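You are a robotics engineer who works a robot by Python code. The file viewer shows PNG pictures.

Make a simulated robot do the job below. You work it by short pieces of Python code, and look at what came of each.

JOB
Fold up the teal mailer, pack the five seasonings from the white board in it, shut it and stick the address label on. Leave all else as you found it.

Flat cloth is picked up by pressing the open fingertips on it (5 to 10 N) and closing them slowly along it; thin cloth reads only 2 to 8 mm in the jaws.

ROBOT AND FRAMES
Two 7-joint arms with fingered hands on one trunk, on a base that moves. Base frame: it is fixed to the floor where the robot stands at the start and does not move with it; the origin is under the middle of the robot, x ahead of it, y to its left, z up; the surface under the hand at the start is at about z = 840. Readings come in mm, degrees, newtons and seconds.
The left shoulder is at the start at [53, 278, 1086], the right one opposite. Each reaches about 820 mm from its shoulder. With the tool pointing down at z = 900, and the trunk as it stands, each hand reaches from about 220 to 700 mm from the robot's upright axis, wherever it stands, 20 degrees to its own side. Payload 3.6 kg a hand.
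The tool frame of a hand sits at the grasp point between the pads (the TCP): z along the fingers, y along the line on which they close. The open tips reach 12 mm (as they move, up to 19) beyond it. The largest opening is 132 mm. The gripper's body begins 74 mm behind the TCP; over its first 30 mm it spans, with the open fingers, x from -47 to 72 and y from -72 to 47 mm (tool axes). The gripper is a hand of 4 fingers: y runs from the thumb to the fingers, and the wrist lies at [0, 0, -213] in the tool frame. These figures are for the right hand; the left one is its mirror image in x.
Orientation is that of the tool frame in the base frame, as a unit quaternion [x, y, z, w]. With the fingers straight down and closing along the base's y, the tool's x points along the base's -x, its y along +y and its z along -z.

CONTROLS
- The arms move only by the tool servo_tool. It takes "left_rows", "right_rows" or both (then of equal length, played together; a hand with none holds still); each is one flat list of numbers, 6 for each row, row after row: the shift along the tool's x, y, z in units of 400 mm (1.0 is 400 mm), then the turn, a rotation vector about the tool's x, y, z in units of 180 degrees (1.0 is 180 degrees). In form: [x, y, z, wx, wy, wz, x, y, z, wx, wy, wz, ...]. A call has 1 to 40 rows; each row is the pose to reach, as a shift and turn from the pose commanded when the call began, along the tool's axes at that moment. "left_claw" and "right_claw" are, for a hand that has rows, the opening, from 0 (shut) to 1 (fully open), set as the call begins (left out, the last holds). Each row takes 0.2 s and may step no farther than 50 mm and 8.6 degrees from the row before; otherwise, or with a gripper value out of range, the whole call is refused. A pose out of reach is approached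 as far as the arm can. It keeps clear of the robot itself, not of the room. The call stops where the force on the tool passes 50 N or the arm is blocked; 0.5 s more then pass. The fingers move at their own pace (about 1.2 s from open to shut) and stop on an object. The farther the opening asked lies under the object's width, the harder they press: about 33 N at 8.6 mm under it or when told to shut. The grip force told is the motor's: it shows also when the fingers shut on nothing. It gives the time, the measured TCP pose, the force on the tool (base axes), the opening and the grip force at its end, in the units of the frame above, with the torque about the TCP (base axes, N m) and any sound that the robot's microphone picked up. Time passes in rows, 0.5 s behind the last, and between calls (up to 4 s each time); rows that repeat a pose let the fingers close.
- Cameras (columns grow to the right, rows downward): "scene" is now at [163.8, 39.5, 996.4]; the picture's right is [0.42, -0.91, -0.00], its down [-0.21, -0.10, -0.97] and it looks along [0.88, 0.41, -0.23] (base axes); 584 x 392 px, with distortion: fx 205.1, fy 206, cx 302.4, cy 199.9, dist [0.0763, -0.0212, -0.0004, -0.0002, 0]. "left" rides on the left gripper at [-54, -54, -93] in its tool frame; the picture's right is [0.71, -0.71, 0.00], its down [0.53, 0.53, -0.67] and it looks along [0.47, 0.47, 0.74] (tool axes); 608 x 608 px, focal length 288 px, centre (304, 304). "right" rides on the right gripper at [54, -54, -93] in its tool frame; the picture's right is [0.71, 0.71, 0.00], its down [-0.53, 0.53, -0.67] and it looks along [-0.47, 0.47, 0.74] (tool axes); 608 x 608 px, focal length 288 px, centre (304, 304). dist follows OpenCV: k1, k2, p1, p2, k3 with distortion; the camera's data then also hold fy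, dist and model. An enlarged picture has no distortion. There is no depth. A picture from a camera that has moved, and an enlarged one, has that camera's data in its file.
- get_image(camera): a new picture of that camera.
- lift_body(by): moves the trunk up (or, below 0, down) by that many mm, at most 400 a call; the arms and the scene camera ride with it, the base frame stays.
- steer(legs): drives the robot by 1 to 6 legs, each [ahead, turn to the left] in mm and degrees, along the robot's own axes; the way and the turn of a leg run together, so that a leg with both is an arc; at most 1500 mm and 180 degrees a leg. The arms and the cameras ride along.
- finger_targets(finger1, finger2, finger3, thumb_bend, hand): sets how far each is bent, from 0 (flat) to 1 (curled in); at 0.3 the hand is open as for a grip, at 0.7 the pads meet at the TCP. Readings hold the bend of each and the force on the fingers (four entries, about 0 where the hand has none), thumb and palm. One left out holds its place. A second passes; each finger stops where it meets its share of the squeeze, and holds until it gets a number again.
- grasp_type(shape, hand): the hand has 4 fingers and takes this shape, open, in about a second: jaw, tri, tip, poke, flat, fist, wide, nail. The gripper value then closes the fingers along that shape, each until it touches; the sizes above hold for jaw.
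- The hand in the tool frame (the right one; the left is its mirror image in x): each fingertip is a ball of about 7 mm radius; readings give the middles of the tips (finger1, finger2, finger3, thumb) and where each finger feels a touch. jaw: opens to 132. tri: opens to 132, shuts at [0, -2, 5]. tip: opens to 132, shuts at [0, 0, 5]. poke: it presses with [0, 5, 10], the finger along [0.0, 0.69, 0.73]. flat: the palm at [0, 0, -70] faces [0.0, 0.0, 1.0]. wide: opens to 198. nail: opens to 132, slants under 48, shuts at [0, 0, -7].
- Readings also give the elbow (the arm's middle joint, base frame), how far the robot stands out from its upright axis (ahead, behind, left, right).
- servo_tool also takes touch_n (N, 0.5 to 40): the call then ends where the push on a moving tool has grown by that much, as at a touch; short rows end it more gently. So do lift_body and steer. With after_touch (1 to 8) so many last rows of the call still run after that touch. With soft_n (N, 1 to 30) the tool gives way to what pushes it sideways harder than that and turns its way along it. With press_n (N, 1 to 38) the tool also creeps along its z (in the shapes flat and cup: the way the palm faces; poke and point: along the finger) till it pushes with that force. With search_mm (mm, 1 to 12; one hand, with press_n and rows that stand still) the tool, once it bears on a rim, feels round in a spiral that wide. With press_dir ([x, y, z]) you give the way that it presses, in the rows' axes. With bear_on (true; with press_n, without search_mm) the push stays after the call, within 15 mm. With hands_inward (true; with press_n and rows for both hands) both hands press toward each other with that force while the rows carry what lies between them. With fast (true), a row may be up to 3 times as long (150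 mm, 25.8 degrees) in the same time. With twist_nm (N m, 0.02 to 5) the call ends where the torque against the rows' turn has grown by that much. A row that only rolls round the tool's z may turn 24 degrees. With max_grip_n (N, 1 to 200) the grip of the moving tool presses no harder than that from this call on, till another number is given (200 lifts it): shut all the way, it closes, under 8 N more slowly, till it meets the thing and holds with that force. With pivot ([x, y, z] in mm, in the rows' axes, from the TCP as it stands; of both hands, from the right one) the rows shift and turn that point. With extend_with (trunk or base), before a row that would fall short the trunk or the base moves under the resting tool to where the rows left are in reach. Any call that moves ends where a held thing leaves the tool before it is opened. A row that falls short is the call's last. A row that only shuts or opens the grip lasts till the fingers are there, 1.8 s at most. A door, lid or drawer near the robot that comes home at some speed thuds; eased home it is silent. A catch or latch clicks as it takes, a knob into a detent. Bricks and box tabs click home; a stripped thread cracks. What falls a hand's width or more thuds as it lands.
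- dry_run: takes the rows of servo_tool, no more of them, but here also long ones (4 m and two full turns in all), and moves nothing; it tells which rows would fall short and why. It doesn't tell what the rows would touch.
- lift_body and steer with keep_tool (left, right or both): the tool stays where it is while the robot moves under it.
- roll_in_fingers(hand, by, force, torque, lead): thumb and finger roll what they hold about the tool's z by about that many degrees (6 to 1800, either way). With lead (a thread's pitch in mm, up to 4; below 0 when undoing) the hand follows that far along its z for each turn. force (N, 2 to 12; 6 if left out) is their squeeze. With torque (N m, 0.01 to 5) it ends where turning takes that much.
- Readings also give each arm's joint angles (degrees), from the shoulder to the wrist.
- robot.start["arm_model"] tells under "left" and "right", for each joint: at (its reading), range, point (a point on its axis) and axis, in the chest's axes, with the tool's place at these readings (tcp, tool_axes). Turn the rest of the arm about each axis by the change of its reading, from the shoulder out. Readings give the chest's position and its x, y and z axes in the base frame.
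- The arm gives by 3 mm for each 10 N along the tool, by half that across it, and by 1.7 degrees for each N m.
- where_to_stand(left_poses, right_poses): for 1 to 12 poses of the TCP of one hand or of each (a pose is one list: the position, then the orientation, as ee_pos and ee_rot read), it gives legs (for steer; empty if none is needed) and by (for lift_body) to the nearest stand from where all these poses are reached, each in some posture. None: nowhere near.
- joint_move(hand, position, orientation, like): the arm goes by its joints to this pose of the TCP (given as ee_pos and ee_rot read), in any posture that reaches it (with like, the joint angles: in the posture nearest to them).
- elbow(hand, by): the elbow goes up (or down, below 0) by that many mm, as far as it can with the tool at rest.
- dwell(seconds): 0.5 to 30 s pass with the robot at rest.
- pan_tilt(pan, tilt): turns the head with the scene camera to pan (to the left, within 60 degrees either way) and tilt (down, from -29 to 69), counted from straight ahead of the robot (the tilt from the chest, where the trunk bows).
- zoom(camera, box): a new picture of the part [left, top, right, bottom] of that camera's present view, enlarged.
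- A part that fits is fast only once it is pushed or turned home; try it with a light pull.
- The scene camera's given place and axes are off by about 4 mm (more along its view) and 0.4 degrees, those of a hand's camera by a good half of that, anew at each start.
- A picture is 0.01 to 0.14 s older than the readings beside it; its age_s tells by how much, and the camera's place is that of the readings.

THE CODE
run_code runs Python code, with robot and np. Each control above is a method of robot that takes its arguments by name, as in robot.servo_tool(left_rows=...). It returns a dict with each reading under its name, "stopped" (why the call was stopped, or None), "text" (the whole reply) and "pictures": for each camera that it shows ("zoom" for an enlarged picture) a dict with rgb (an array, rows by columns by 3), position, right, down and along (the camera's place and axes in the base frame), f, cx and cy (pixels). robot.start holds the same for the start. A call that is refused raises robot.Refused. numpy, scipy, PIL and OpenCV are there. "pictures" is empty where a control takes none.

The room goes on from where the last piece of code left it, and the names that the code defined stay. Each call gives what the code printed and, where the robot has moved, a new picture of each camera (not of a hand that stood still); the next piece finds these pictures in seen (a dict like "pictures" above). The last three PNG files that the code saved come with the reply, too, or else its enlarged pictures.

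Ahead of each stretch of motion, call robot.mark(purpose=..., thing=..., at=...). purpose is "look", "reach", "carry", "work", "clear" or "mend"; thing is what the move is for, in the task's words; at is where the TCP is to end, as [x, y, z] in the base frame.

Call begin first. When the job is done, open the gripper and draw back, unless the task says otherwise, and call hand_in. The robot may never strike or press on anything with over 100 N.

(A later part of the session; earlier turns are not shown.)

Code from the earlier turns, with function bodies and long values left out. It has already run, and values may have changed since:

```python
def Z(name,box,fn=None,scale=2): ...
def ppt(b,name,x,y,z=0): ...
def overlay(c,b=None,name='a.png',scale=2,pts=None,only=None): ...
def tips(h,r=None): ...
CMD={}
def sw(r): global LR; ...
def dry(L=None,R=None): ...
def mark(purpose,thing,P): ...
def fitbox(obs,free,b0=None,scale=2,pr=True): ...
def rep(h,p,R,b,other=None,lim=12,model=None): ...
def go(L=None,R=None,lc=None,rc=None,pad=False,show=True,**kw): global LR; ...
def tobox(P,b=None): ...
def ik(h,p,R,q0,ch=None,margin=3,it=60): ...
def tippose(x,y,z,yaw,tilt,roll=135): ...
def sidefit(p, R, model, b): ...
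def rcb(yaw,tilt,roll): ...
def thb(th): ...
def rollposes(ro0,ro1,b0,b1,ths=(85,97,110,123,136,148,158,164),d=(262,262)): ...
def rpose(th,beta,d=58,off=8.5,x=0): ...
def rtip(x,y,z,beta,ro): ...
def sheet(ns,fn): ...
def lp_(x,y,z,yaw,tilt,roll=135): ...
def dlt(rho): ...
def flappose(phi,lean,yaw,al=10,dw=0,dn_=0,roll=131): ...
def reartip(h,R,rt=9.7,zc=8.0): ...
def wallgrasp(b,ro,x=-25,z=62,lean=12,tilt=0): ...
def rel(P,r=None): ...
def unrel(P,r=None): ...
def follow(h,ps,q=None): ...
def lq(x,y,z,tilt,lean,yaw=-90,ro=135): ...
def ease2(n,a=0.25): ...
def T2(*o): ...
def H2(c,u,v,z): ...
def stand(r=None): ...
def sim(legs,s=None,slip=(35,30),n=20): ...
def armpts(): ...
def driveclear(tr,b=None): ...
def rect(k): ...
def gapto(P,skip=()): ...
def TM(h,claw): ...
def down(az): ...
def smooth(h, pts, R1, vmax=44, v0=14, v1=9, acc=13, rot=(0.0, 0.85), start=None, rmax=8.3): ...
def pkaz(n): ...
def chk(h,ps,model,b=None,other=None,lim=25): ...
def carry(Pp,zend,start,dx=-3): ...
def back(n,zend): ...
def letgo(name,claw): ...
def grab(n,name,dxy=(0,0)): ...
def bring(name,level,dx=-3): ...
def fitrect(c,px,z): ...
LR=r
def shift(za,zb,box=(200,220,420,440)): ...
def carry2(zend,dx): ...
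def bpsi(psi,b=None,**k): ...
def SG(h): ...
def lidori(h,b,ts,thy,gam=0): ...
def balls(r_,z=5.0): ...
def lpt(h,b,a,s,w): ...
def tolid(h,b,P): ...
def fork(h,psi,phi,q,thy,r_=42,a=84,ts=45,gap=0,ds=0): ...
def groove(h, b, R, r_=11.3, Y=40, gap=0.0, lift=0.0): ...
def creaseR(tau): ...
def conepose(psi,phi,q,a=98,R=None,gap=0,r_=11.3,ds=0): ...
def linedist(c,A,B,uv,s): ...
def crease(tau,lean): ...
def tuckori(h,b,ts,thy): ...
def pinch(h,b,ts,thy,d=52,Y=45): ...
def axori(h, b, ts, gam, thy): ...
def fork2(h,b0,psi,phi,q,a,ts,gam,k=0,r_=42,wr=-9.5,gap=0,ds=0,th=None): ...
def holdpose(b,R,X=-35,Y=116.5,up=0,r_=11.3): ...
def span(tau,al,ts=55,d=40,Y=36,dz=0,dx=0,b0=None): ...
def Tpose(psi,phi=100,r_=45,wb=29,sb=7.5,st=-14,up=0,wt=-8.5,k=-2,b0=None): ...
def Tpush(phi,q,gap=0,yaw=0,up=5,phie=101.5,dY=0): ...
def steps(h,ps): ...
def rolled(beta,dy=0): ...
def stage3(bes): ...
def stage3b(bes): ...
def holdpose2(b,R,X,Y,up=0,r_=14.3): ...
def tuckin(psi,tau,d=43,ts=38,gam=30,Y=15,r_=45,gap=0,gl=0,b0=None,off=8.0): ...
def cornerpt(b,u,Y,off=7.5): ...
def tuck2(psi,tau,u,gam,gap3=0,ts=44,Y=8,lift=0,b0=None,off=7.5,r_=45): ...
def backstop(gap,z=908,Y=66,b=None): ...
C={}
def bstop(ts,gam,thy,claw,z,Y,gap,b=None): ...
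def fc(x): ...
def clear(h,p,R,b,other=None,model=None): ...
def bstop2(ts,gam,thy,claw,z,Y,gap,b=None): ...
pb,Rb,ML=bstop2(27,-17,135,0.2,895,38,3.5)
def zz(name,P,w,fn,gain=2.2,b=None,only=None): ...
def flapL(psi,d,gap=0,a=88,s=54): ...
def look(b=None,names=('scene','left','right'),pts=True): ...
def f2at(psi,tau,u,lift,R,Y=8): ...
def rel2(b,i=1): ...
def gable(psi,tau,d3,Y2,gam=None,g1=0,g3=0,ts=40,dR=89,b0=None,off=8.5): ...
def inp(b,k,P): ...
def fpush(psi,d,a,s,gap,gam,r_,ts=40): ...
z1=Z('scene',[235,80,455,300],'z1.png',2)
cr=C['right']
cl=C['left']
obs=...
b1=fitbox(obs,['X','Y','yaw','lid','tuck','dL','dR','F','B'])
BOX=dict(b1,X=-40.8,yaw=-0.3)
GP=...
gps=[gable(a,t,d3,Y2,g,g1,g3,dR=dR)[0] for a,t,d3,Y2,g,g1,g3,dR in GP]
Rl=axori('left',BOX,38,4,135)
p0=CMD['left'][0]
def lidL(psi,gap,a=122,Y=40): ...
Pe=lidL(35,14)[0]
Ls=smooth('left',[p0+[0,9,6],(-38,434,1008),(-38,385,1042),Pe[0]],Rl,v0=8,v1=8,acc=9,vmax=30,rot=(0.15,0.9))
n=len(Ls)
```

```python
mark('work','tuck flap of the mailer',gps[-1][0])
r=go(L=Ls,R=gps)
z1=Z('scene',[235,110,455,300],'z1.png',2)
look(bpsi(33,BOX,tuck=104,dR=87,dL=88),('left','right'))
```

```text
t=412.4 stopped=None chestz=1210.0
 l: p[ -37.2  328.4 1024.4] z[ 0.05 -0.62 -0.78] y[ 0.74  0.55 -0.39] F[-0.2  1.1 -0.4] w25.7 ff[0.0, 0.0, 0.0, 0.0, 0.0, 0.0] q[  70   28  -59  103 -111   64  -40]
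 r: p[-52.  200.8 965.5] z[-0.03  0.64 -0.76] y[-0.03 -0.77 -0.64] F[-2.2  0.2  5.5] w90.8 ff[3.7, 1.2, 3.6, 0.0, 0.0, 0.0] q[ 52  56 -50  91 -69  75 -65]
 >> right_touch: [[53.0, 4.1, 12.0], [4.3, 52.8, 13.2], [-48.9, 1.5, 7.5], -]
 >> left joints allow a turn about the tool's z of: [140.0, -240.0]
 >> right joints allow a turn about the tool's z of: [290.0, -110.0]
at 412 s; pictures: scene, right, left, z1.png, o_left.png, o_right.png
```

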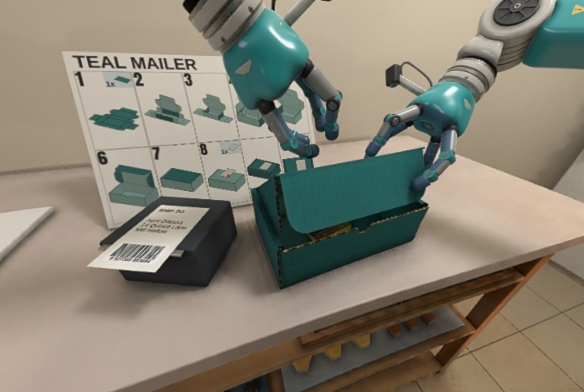

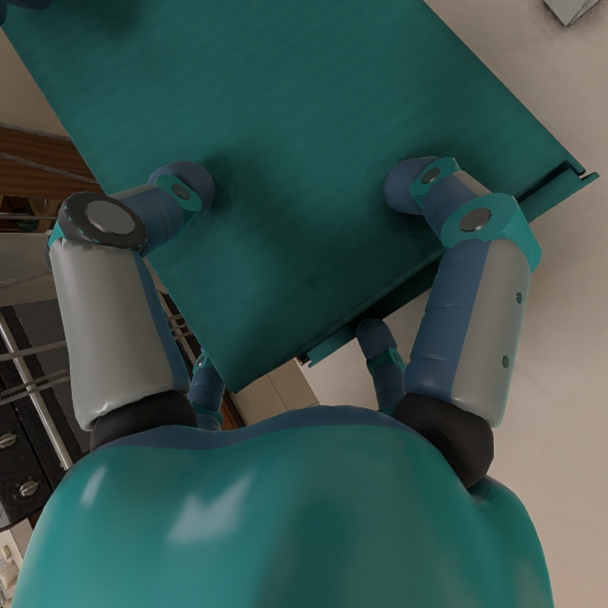

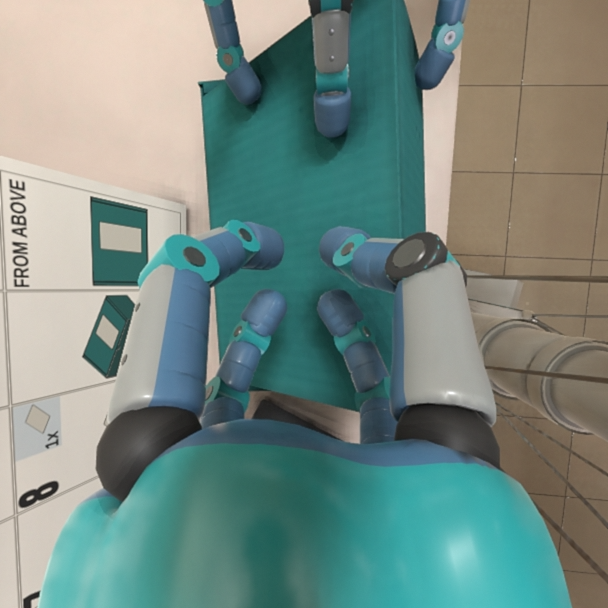

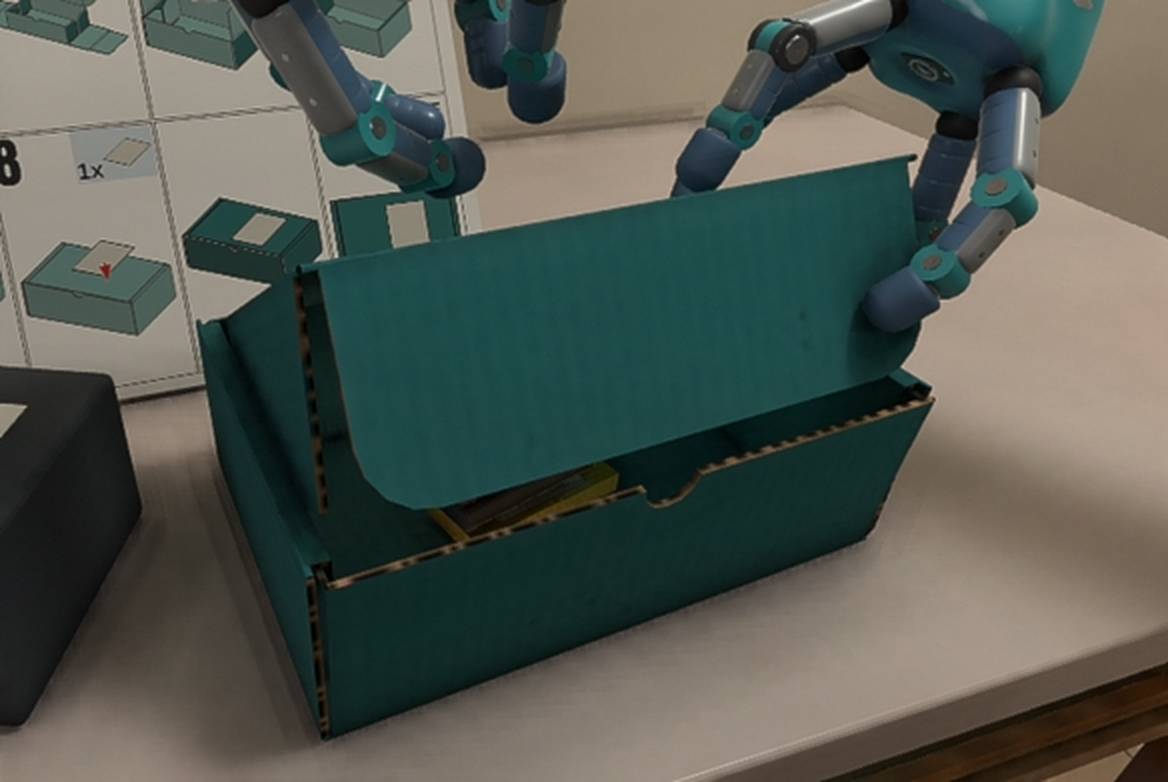

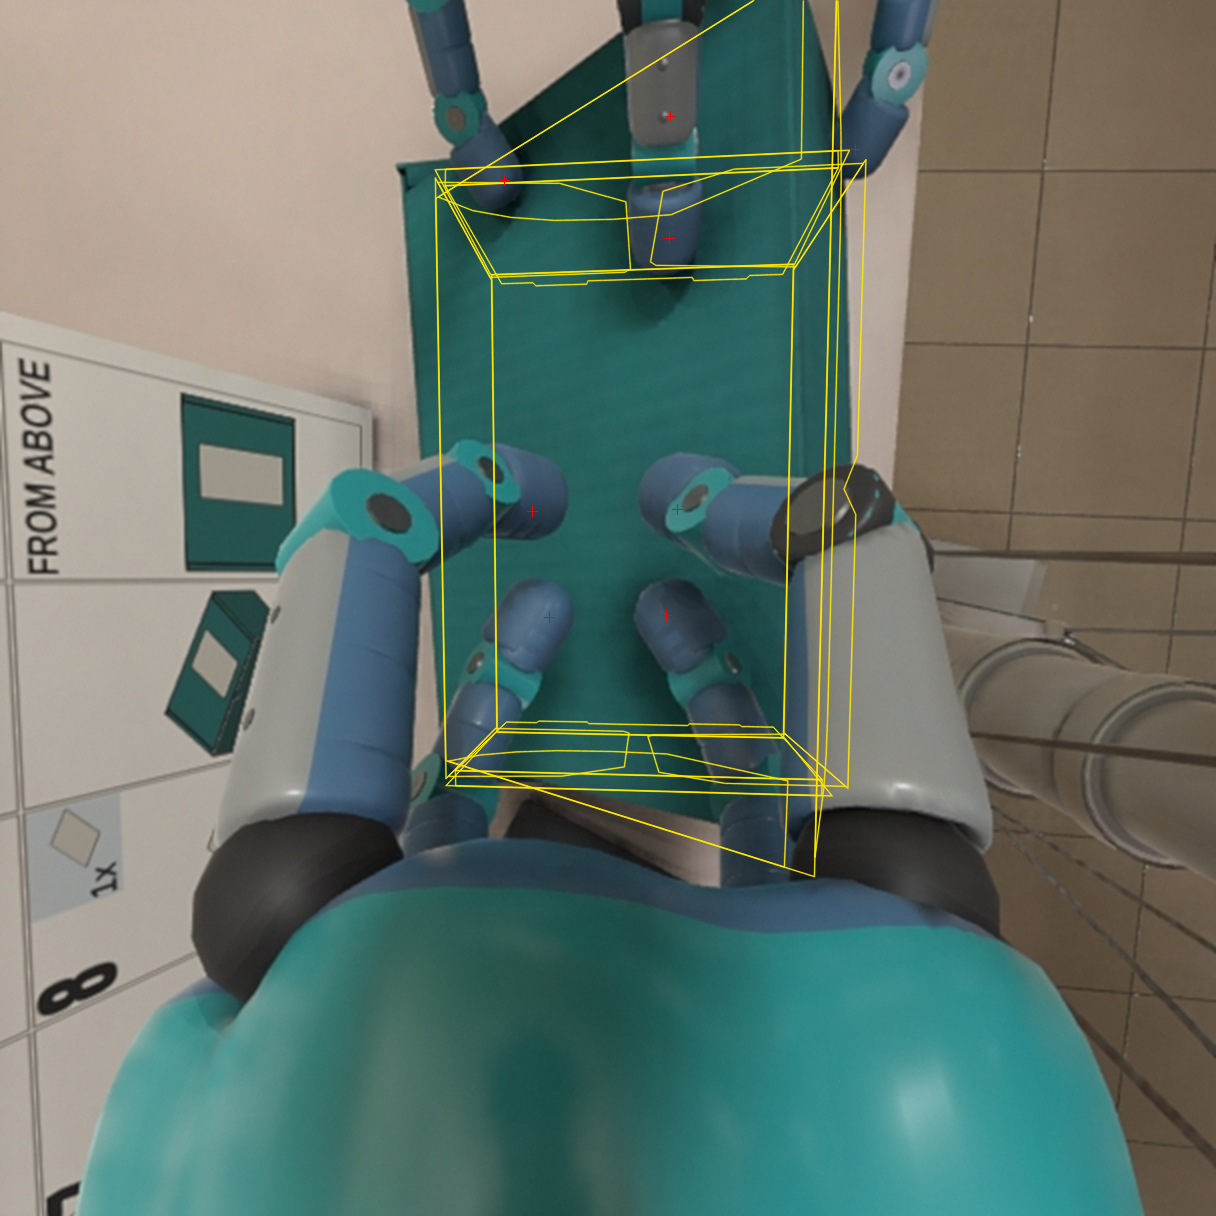

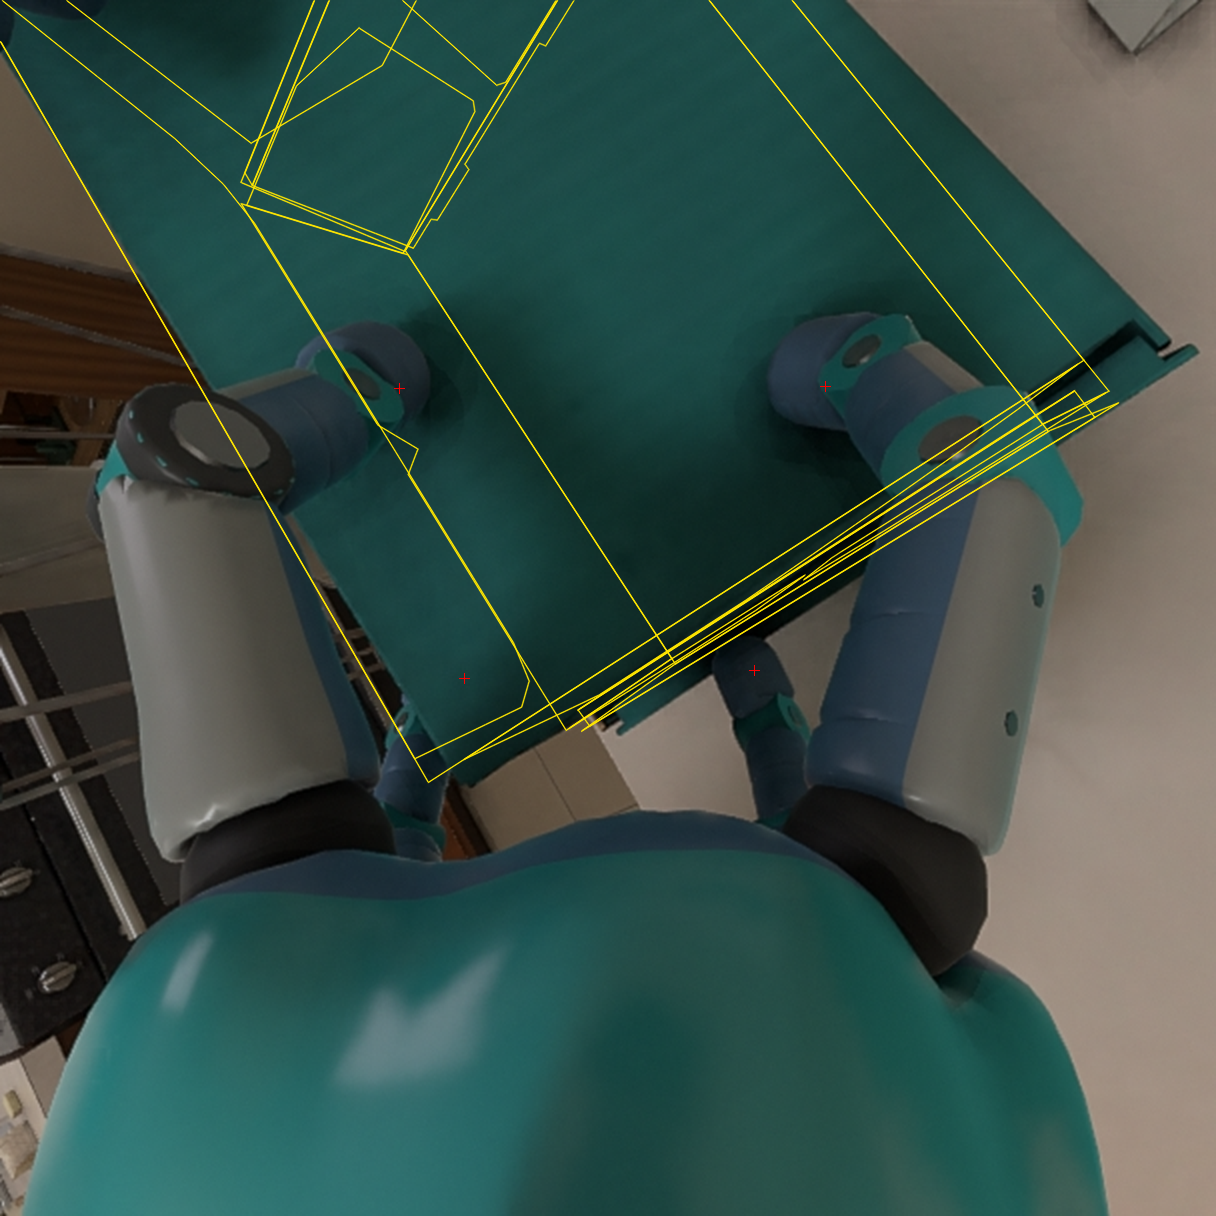

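```python
cr=C['right'];cl=C['left']
obs=[(z1,(326,738),('F',-76,116.5,-1.5)),(z1,(321,586),('F',-153,116.5)),(z1,(933,400),('F',-153,-116.5)),(z1,(868,538),('F',-76,-116.5,-1.5)),
(z1,(323,513),('dL',270,176.5)),(z1,(198,322),('sL',76.5,197,-1.5)),
(z1,(298,267),('lid',300.7,109,-1.5)),(z1,(915,156),('lid',300.7,-109,-1.5)),(z1,(420,510),('tuck',371.3,85)),(z1,(888,376),('tuck',371.3,-85)),
(cr,(466+6,786+8),('lid',300.7,-109,-1.5)),(cr,(1198+6,350+8),('sR',76.5,-197,-1.5)),(cr,(621+6,735+8),('sR',-76.5,-197,-1.5)),(cl,(397,164),('sR',76.5,-197,-1.5))]
b1=fitbox(obs,['X','Y','yaw','lid','tuck','dL','F','B','dz'])
def stat(b):
    print('psi',round(180-b['lid']-b['B'],1),'tip',tobox(ppt(b,'tuck',371.3,0,-1.5),b).round(1),'wall inner top',tobox(ppt(b,'F',-153,0,1.5),b).round(1))
    print('f2 box',tobox(tips('right')[1],b).round(1),'f3 in tuck',inp(b,'tuck',tips('right')[2])-[300.7,0,0],'lid',inp(b,'lid',tips('right'))[[0,3]]-[153.5,0,0],'L',inp(b,'lid',tips('left'))[2]-[153.5,0,0])
stat(b1)
_=overlay(z1,b1,'o1.png',2,tips('right'));_=overlay(cl,b1,'o2.png',2);_=overlay(cr,b1,'o3.png',2)
```

```text
{'X': -34.6, 'Y': 289.7, 'yaw': 2.7, 'lid': 55.6, 'tuck': 94.6, 'dL': 90.3, 'F': 84.3, 'B': 92.0, 'dz': 2.4} res [  3.  -2.   1.   2.  -1.  -3. -10.   1.  -0.  -1.  -7.  -4.  -6.   1.  -2.  -1.   8.   1.  -5.   1.   1.   5.   1.   4.  -3.  -1.   6.   2.]
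psi 32.4 tip [-85.2   0.   94.6] wall inner top [-82.2   0.   76.8]
f2 box [ -24.7 -123.2   84.3] f3 in tuck [ 43.1 -82.1  -4.3] lid [[ 56.9 -86.7  -8.6]
 [116.6 -45.1 -12.9]] L [120.3  47.6 -29. ]
at 412 s; pictures: o1.png, o2.png, o3.png
```

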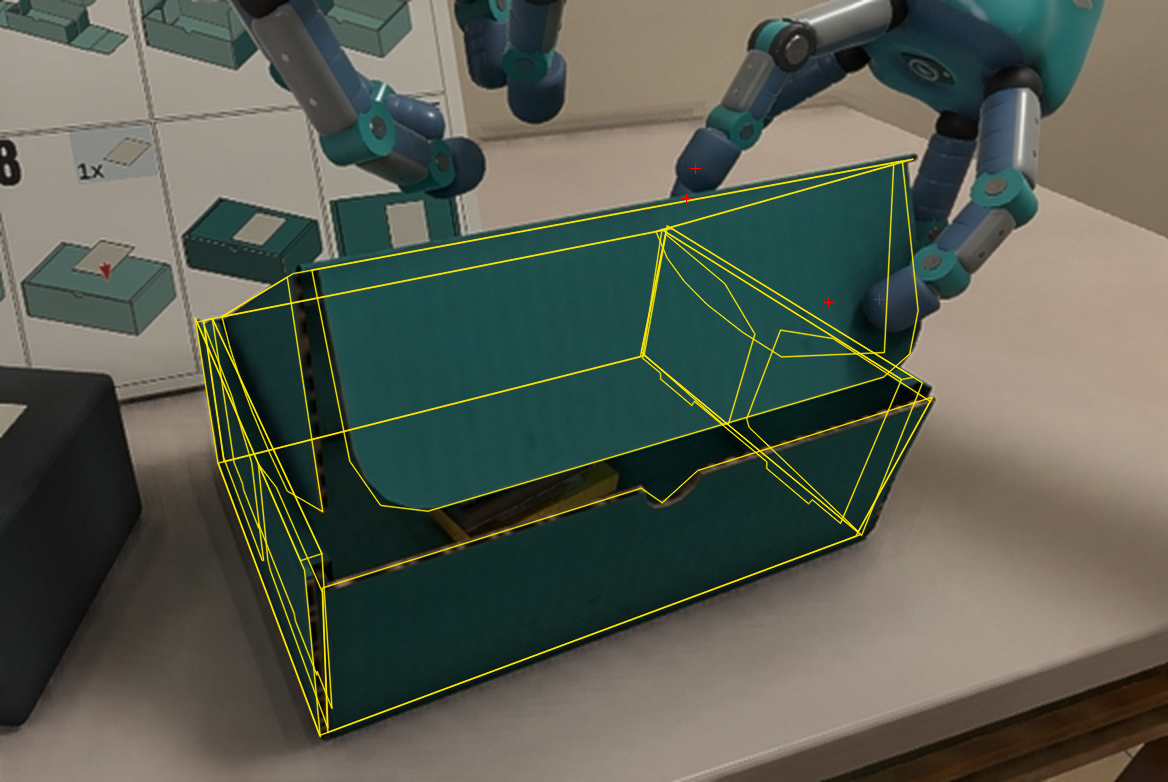

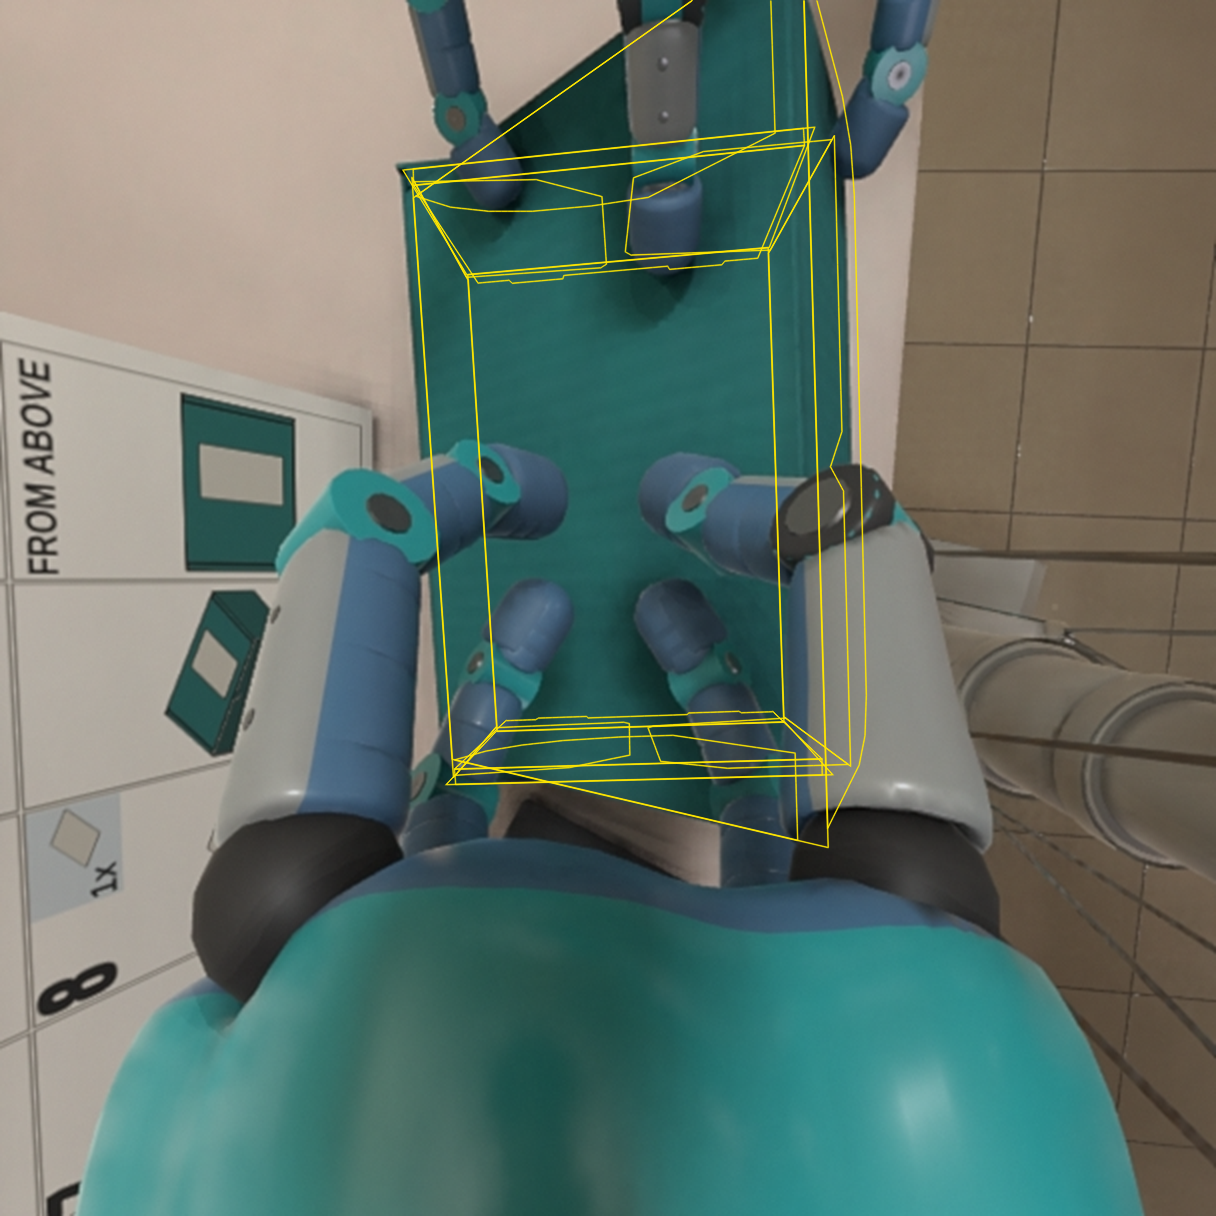

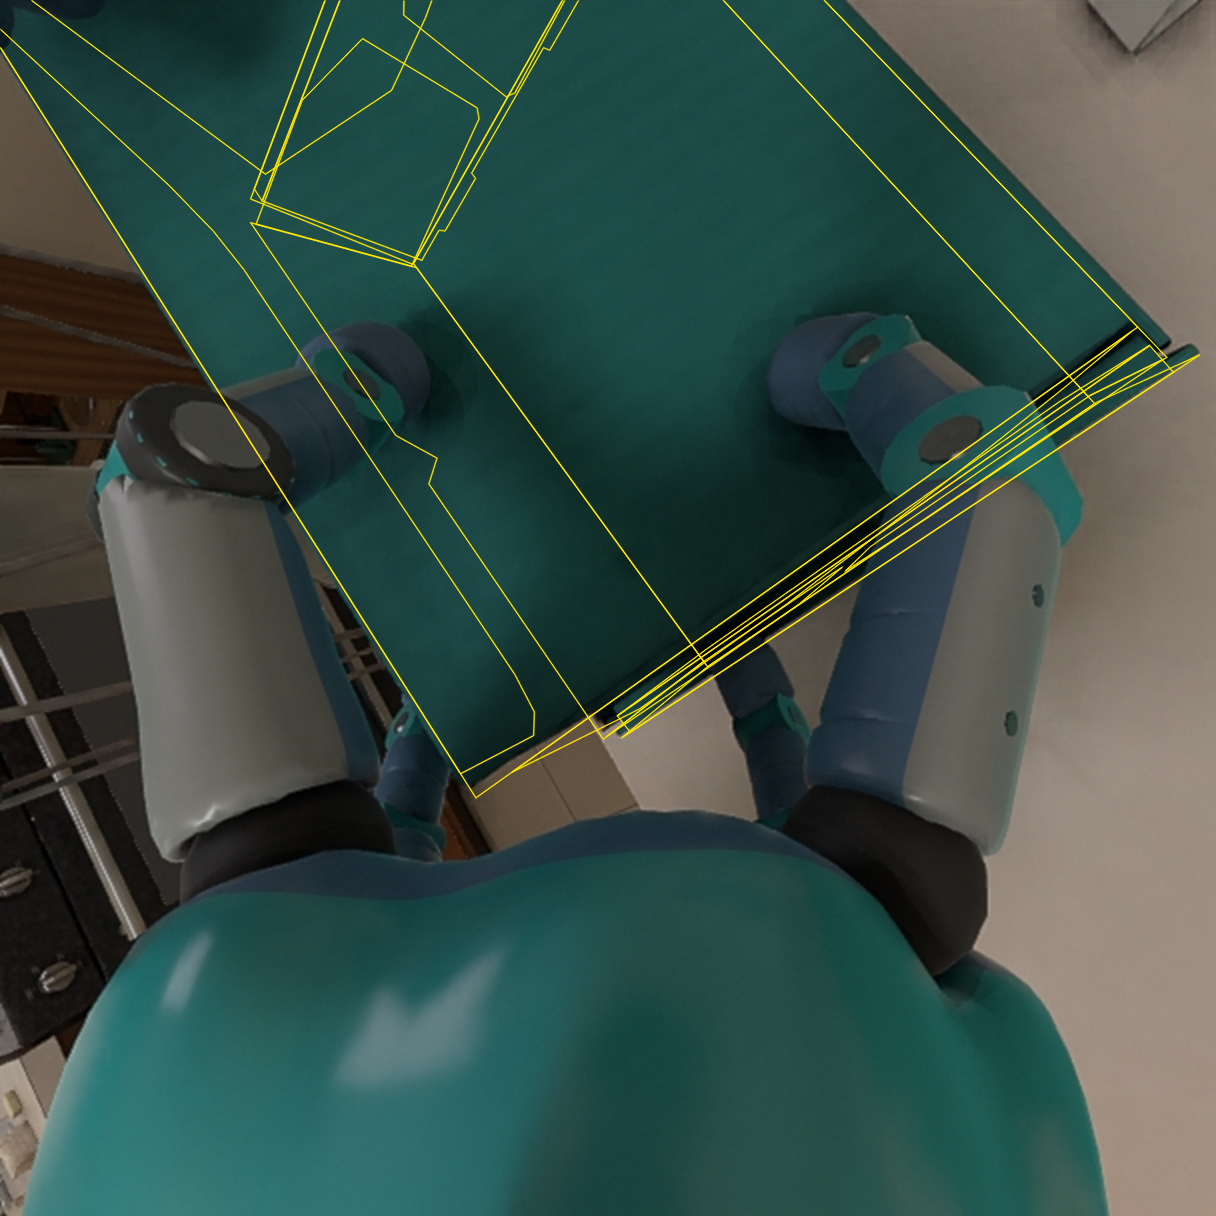

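```python
print([l for l in LR['text'].split('\n') if 'right_' in l])
print(LR['right_fingertips'])
```

```text
['right_ee_pos: [448.7, 131.6, 965.5]', 'right_ee_rot: [0.925, 0.161, -0.081, -0.333]', 'right_contact_force: [-2.1, -0.6, 5.5]', 'right_wrist_torque: [0.02, -0.18, 0.02]', 'right_grip_width: 90.8', 'right_gripper_force: 0.3', 'right_shape: jaw', 'right_bend: [0.43, 0.43, 0.42, 0.43]', 'right_finger forces: [3.7, 1.2, 3.6, 0.0, 0.0, 0.0]', 'right_fingertips: [[51.5, -0.2, 5.6], [0.1, 51.1, 5.8], [-53.5, -0.1, 4.9], [0.0, -51.7, 5.2]]', 'right_touch: [[53.0, 4.1, 12.0], [4.3, 52.8, 13.2], [-48.9, 1.5, 7.5], -]', 'right_joint angles: [52.4, 55.8, -50.4, 91.4, -69.1, 74.9, -65.3]', 'right_elbow: [294.2, -195.4, 1132.6]']
[[51.5, -0.2, 5.6], [0.1, 51.1, 5.8], [-53.5, -0.1, 4.9], [0.0, -51.7, 5.2]]
at 412 s; pictures: none, as the robot has not moved
```

```python
BOX=b1
r=robot.finger_targets(hand='right',finger3=0.487,finger2=0.342);sw(r);print(r['right_fingertips'],r['right_bend'])
z1=Z('scene',[235,110,455,300],'z1.png',2)
look(bpsi(33,BOX,tuck=106,dR=87,dL=88),('left','right'))
```

```text
t=413.7 stopped=None chestz=1210.0
 l: p[ -38.1  328.8 1025.8] z[ 0.05 -0.62 -0.78] y[ 0.74  0.55 -0.39] F[0.3 0.7 0. ] w25.7 ff[0.0, 0.0, 0.1, 0.0, 0.0, 0.0] q[  70   28  -59  103 -111   65  -40]
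 r: p[-52.  201.1 965.9] z[-0.03  0.64 -0.76] y[-0.03 -0.76 -0.64] F[-2.1  0.9  8.2] w58.1 ff[6.9, 0.1, 3.9, 0.0, 0.1, 0.0] q[ 52  56 -50  92 -69  75 -66]
 >> left_mean force: [-0.02, 0.07, -0.12]
 >> right_mean force: [-2.34, 0.04, 7.93]
 >> right_touch: [[52.7, 3.5, 11.1], -, [-44.3, 1.5, 7.0], -]
[[51.5, -0.2, 5.6], [0.0, 69.8, 3.6], [-48.4, 0.0, 6.7], [0.2, -50.5, 4.8]] [0.42, 0.32, 0.45, 0.42]
at 414 s; pictures: scene, right, z1.png, o_left.png, o_right.png
```

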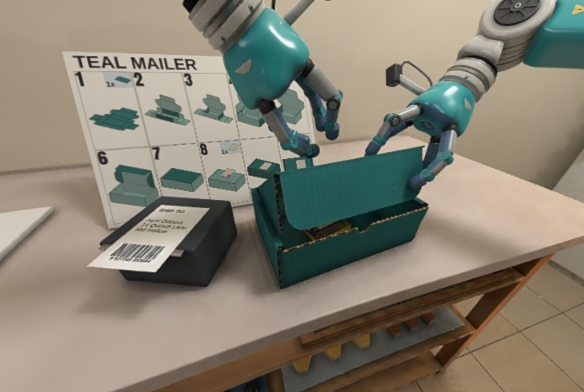

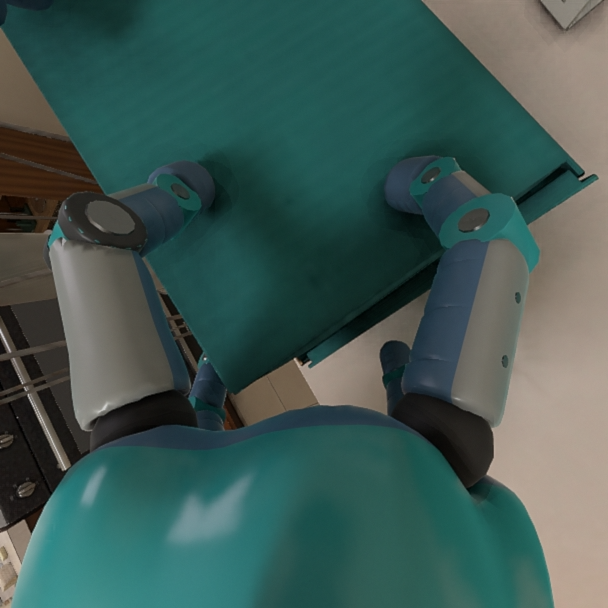

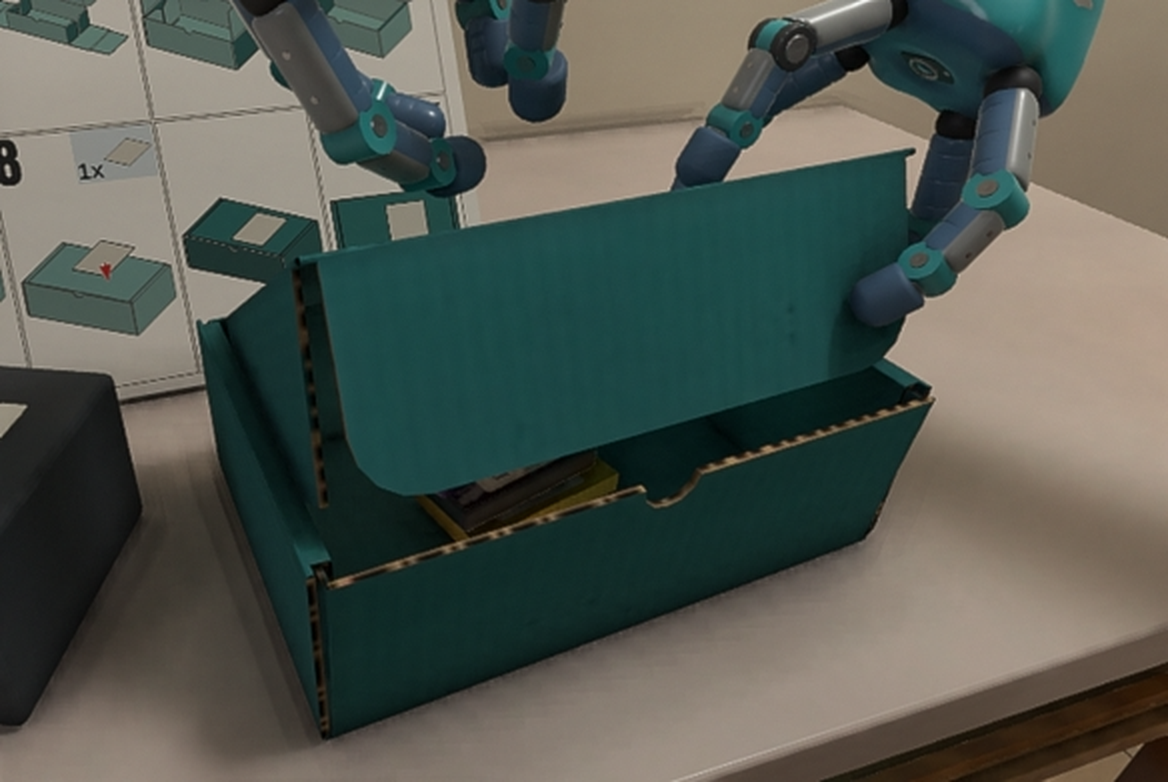

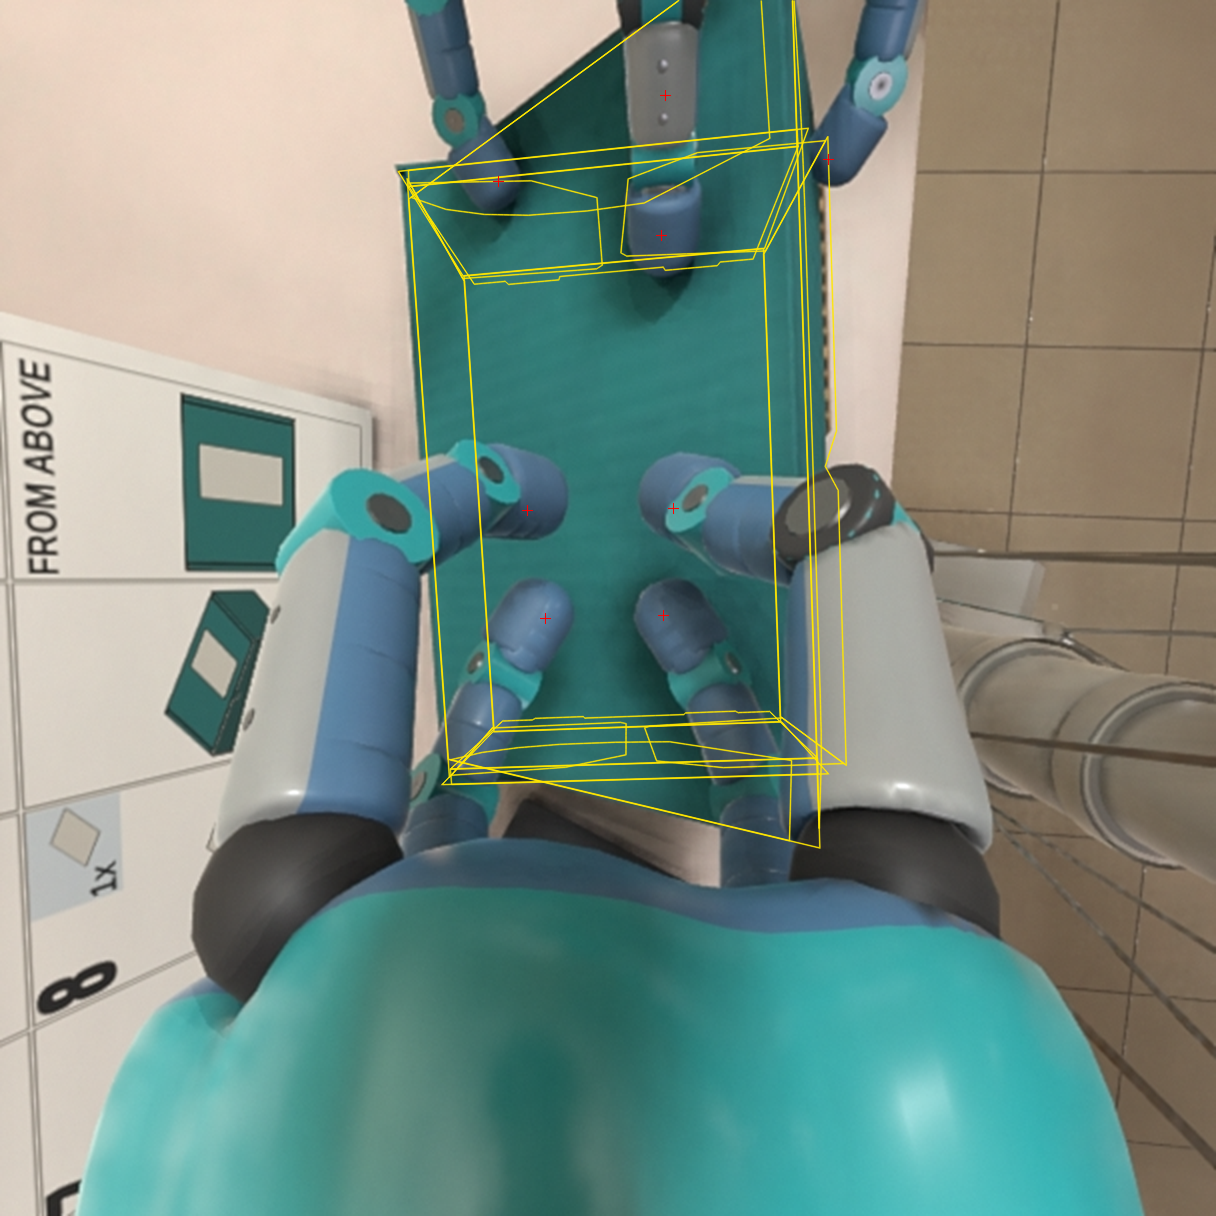

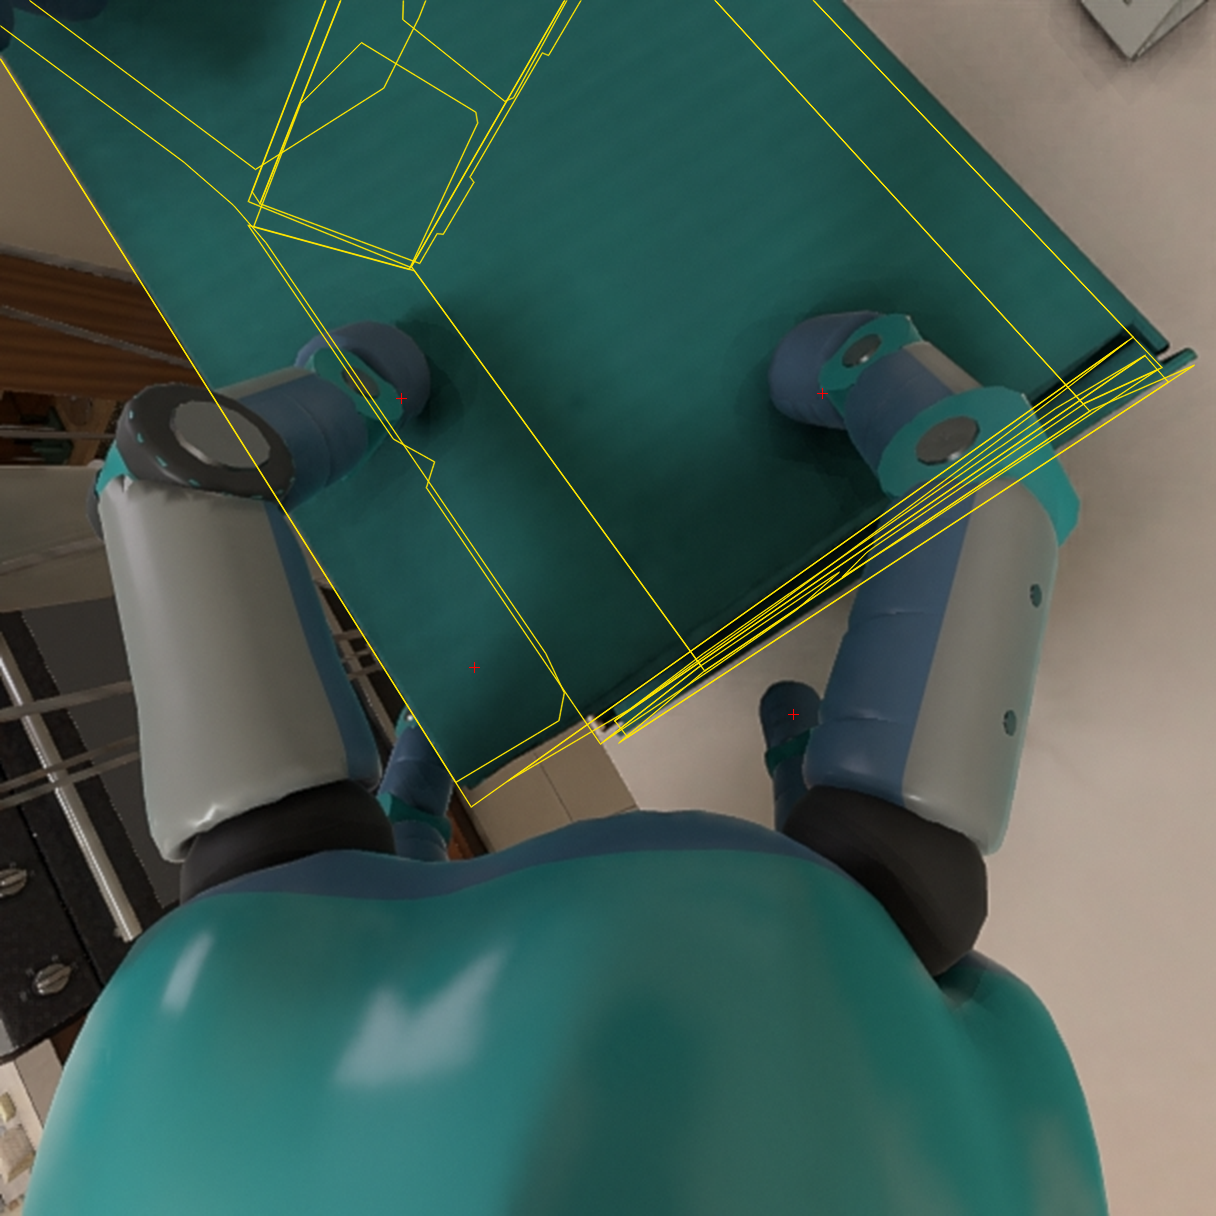

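```python
cr=C['right'];cl=C['left']
zl=zz('left',ppt(BOX,'F',-153,-50),120,'z2.png',1.6)
obs=[(z1,(326,738),('F',-76,116.5,-1.5)),(z1,(321,586),('F',-153,116.5)),(z1,(933,400),('F',-153,-116.5)),(z1,(868,538),('F',-76,-116.5,-1.5)),
(z1,(323,507),('dL',270,176.5)),(z1,(198,322),('sL',76.5,197,-1.5)),
(z1,(296,259),('lid',300.7,109,-1.5)),(z1,(913,149),('lid',300.7,-109,-1.5)),(z1,(411,495),('tuck',371.3,85)),(z1,(871,365),('tuck',371.3,-85)),
(cr,(468+6,788+8),('lid',300.7,-109,-1.5)),(cr,(1196+6,354+8),('sR',76.5,-197,-1.5)),(cr,(621+6,736+8),('sR',-76.5,-197,-1.5)),(cl,(396,165),('sR',76.5,-197,-1.5))]
b1=fitbox(obs,['X','Y','yaw','lid','tuck','dL','F','B','dz']);stat(b1)
print('left cam in box',tobox(cl['position'],b1).round(0))
_=overlay(zl,b1,'o2.png',2,only=['F','tuck'])
```

```text
{'X': -34.2, 'Y': 289.9, 'yaw': 2.8, 'lid': 55.6, 'tuck': 99.5, 'dL': 90.6, 'F': 84.1, 'B': 91.3, 'dz': 2.2} res [  3.  -2.   2.   3.  -2.  -3. -11.   0.  -1.  -2.  -7.  -3.  -7.   1.  -7.  -0.   7.   3.  -6.   4.   0.   9.   1.   6.  -4.   2.   1.   4.]
psi 33.1 tip [-78.7   0.   93.8] wall inner top [-82.4  -0.   76.7]
f2 box [ -26.5 -138.7   74.5] f3 in tuck [ 44.2 -81.   -3.9] lid [[ 58.7 -86.7  -7.8]
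 [118.  -46.2 -10.9]] L [123.3  48.  -27.6]
left cam in box [-11.  38. 301.]
at 414 s; pictures: z2.png, o2.png
```

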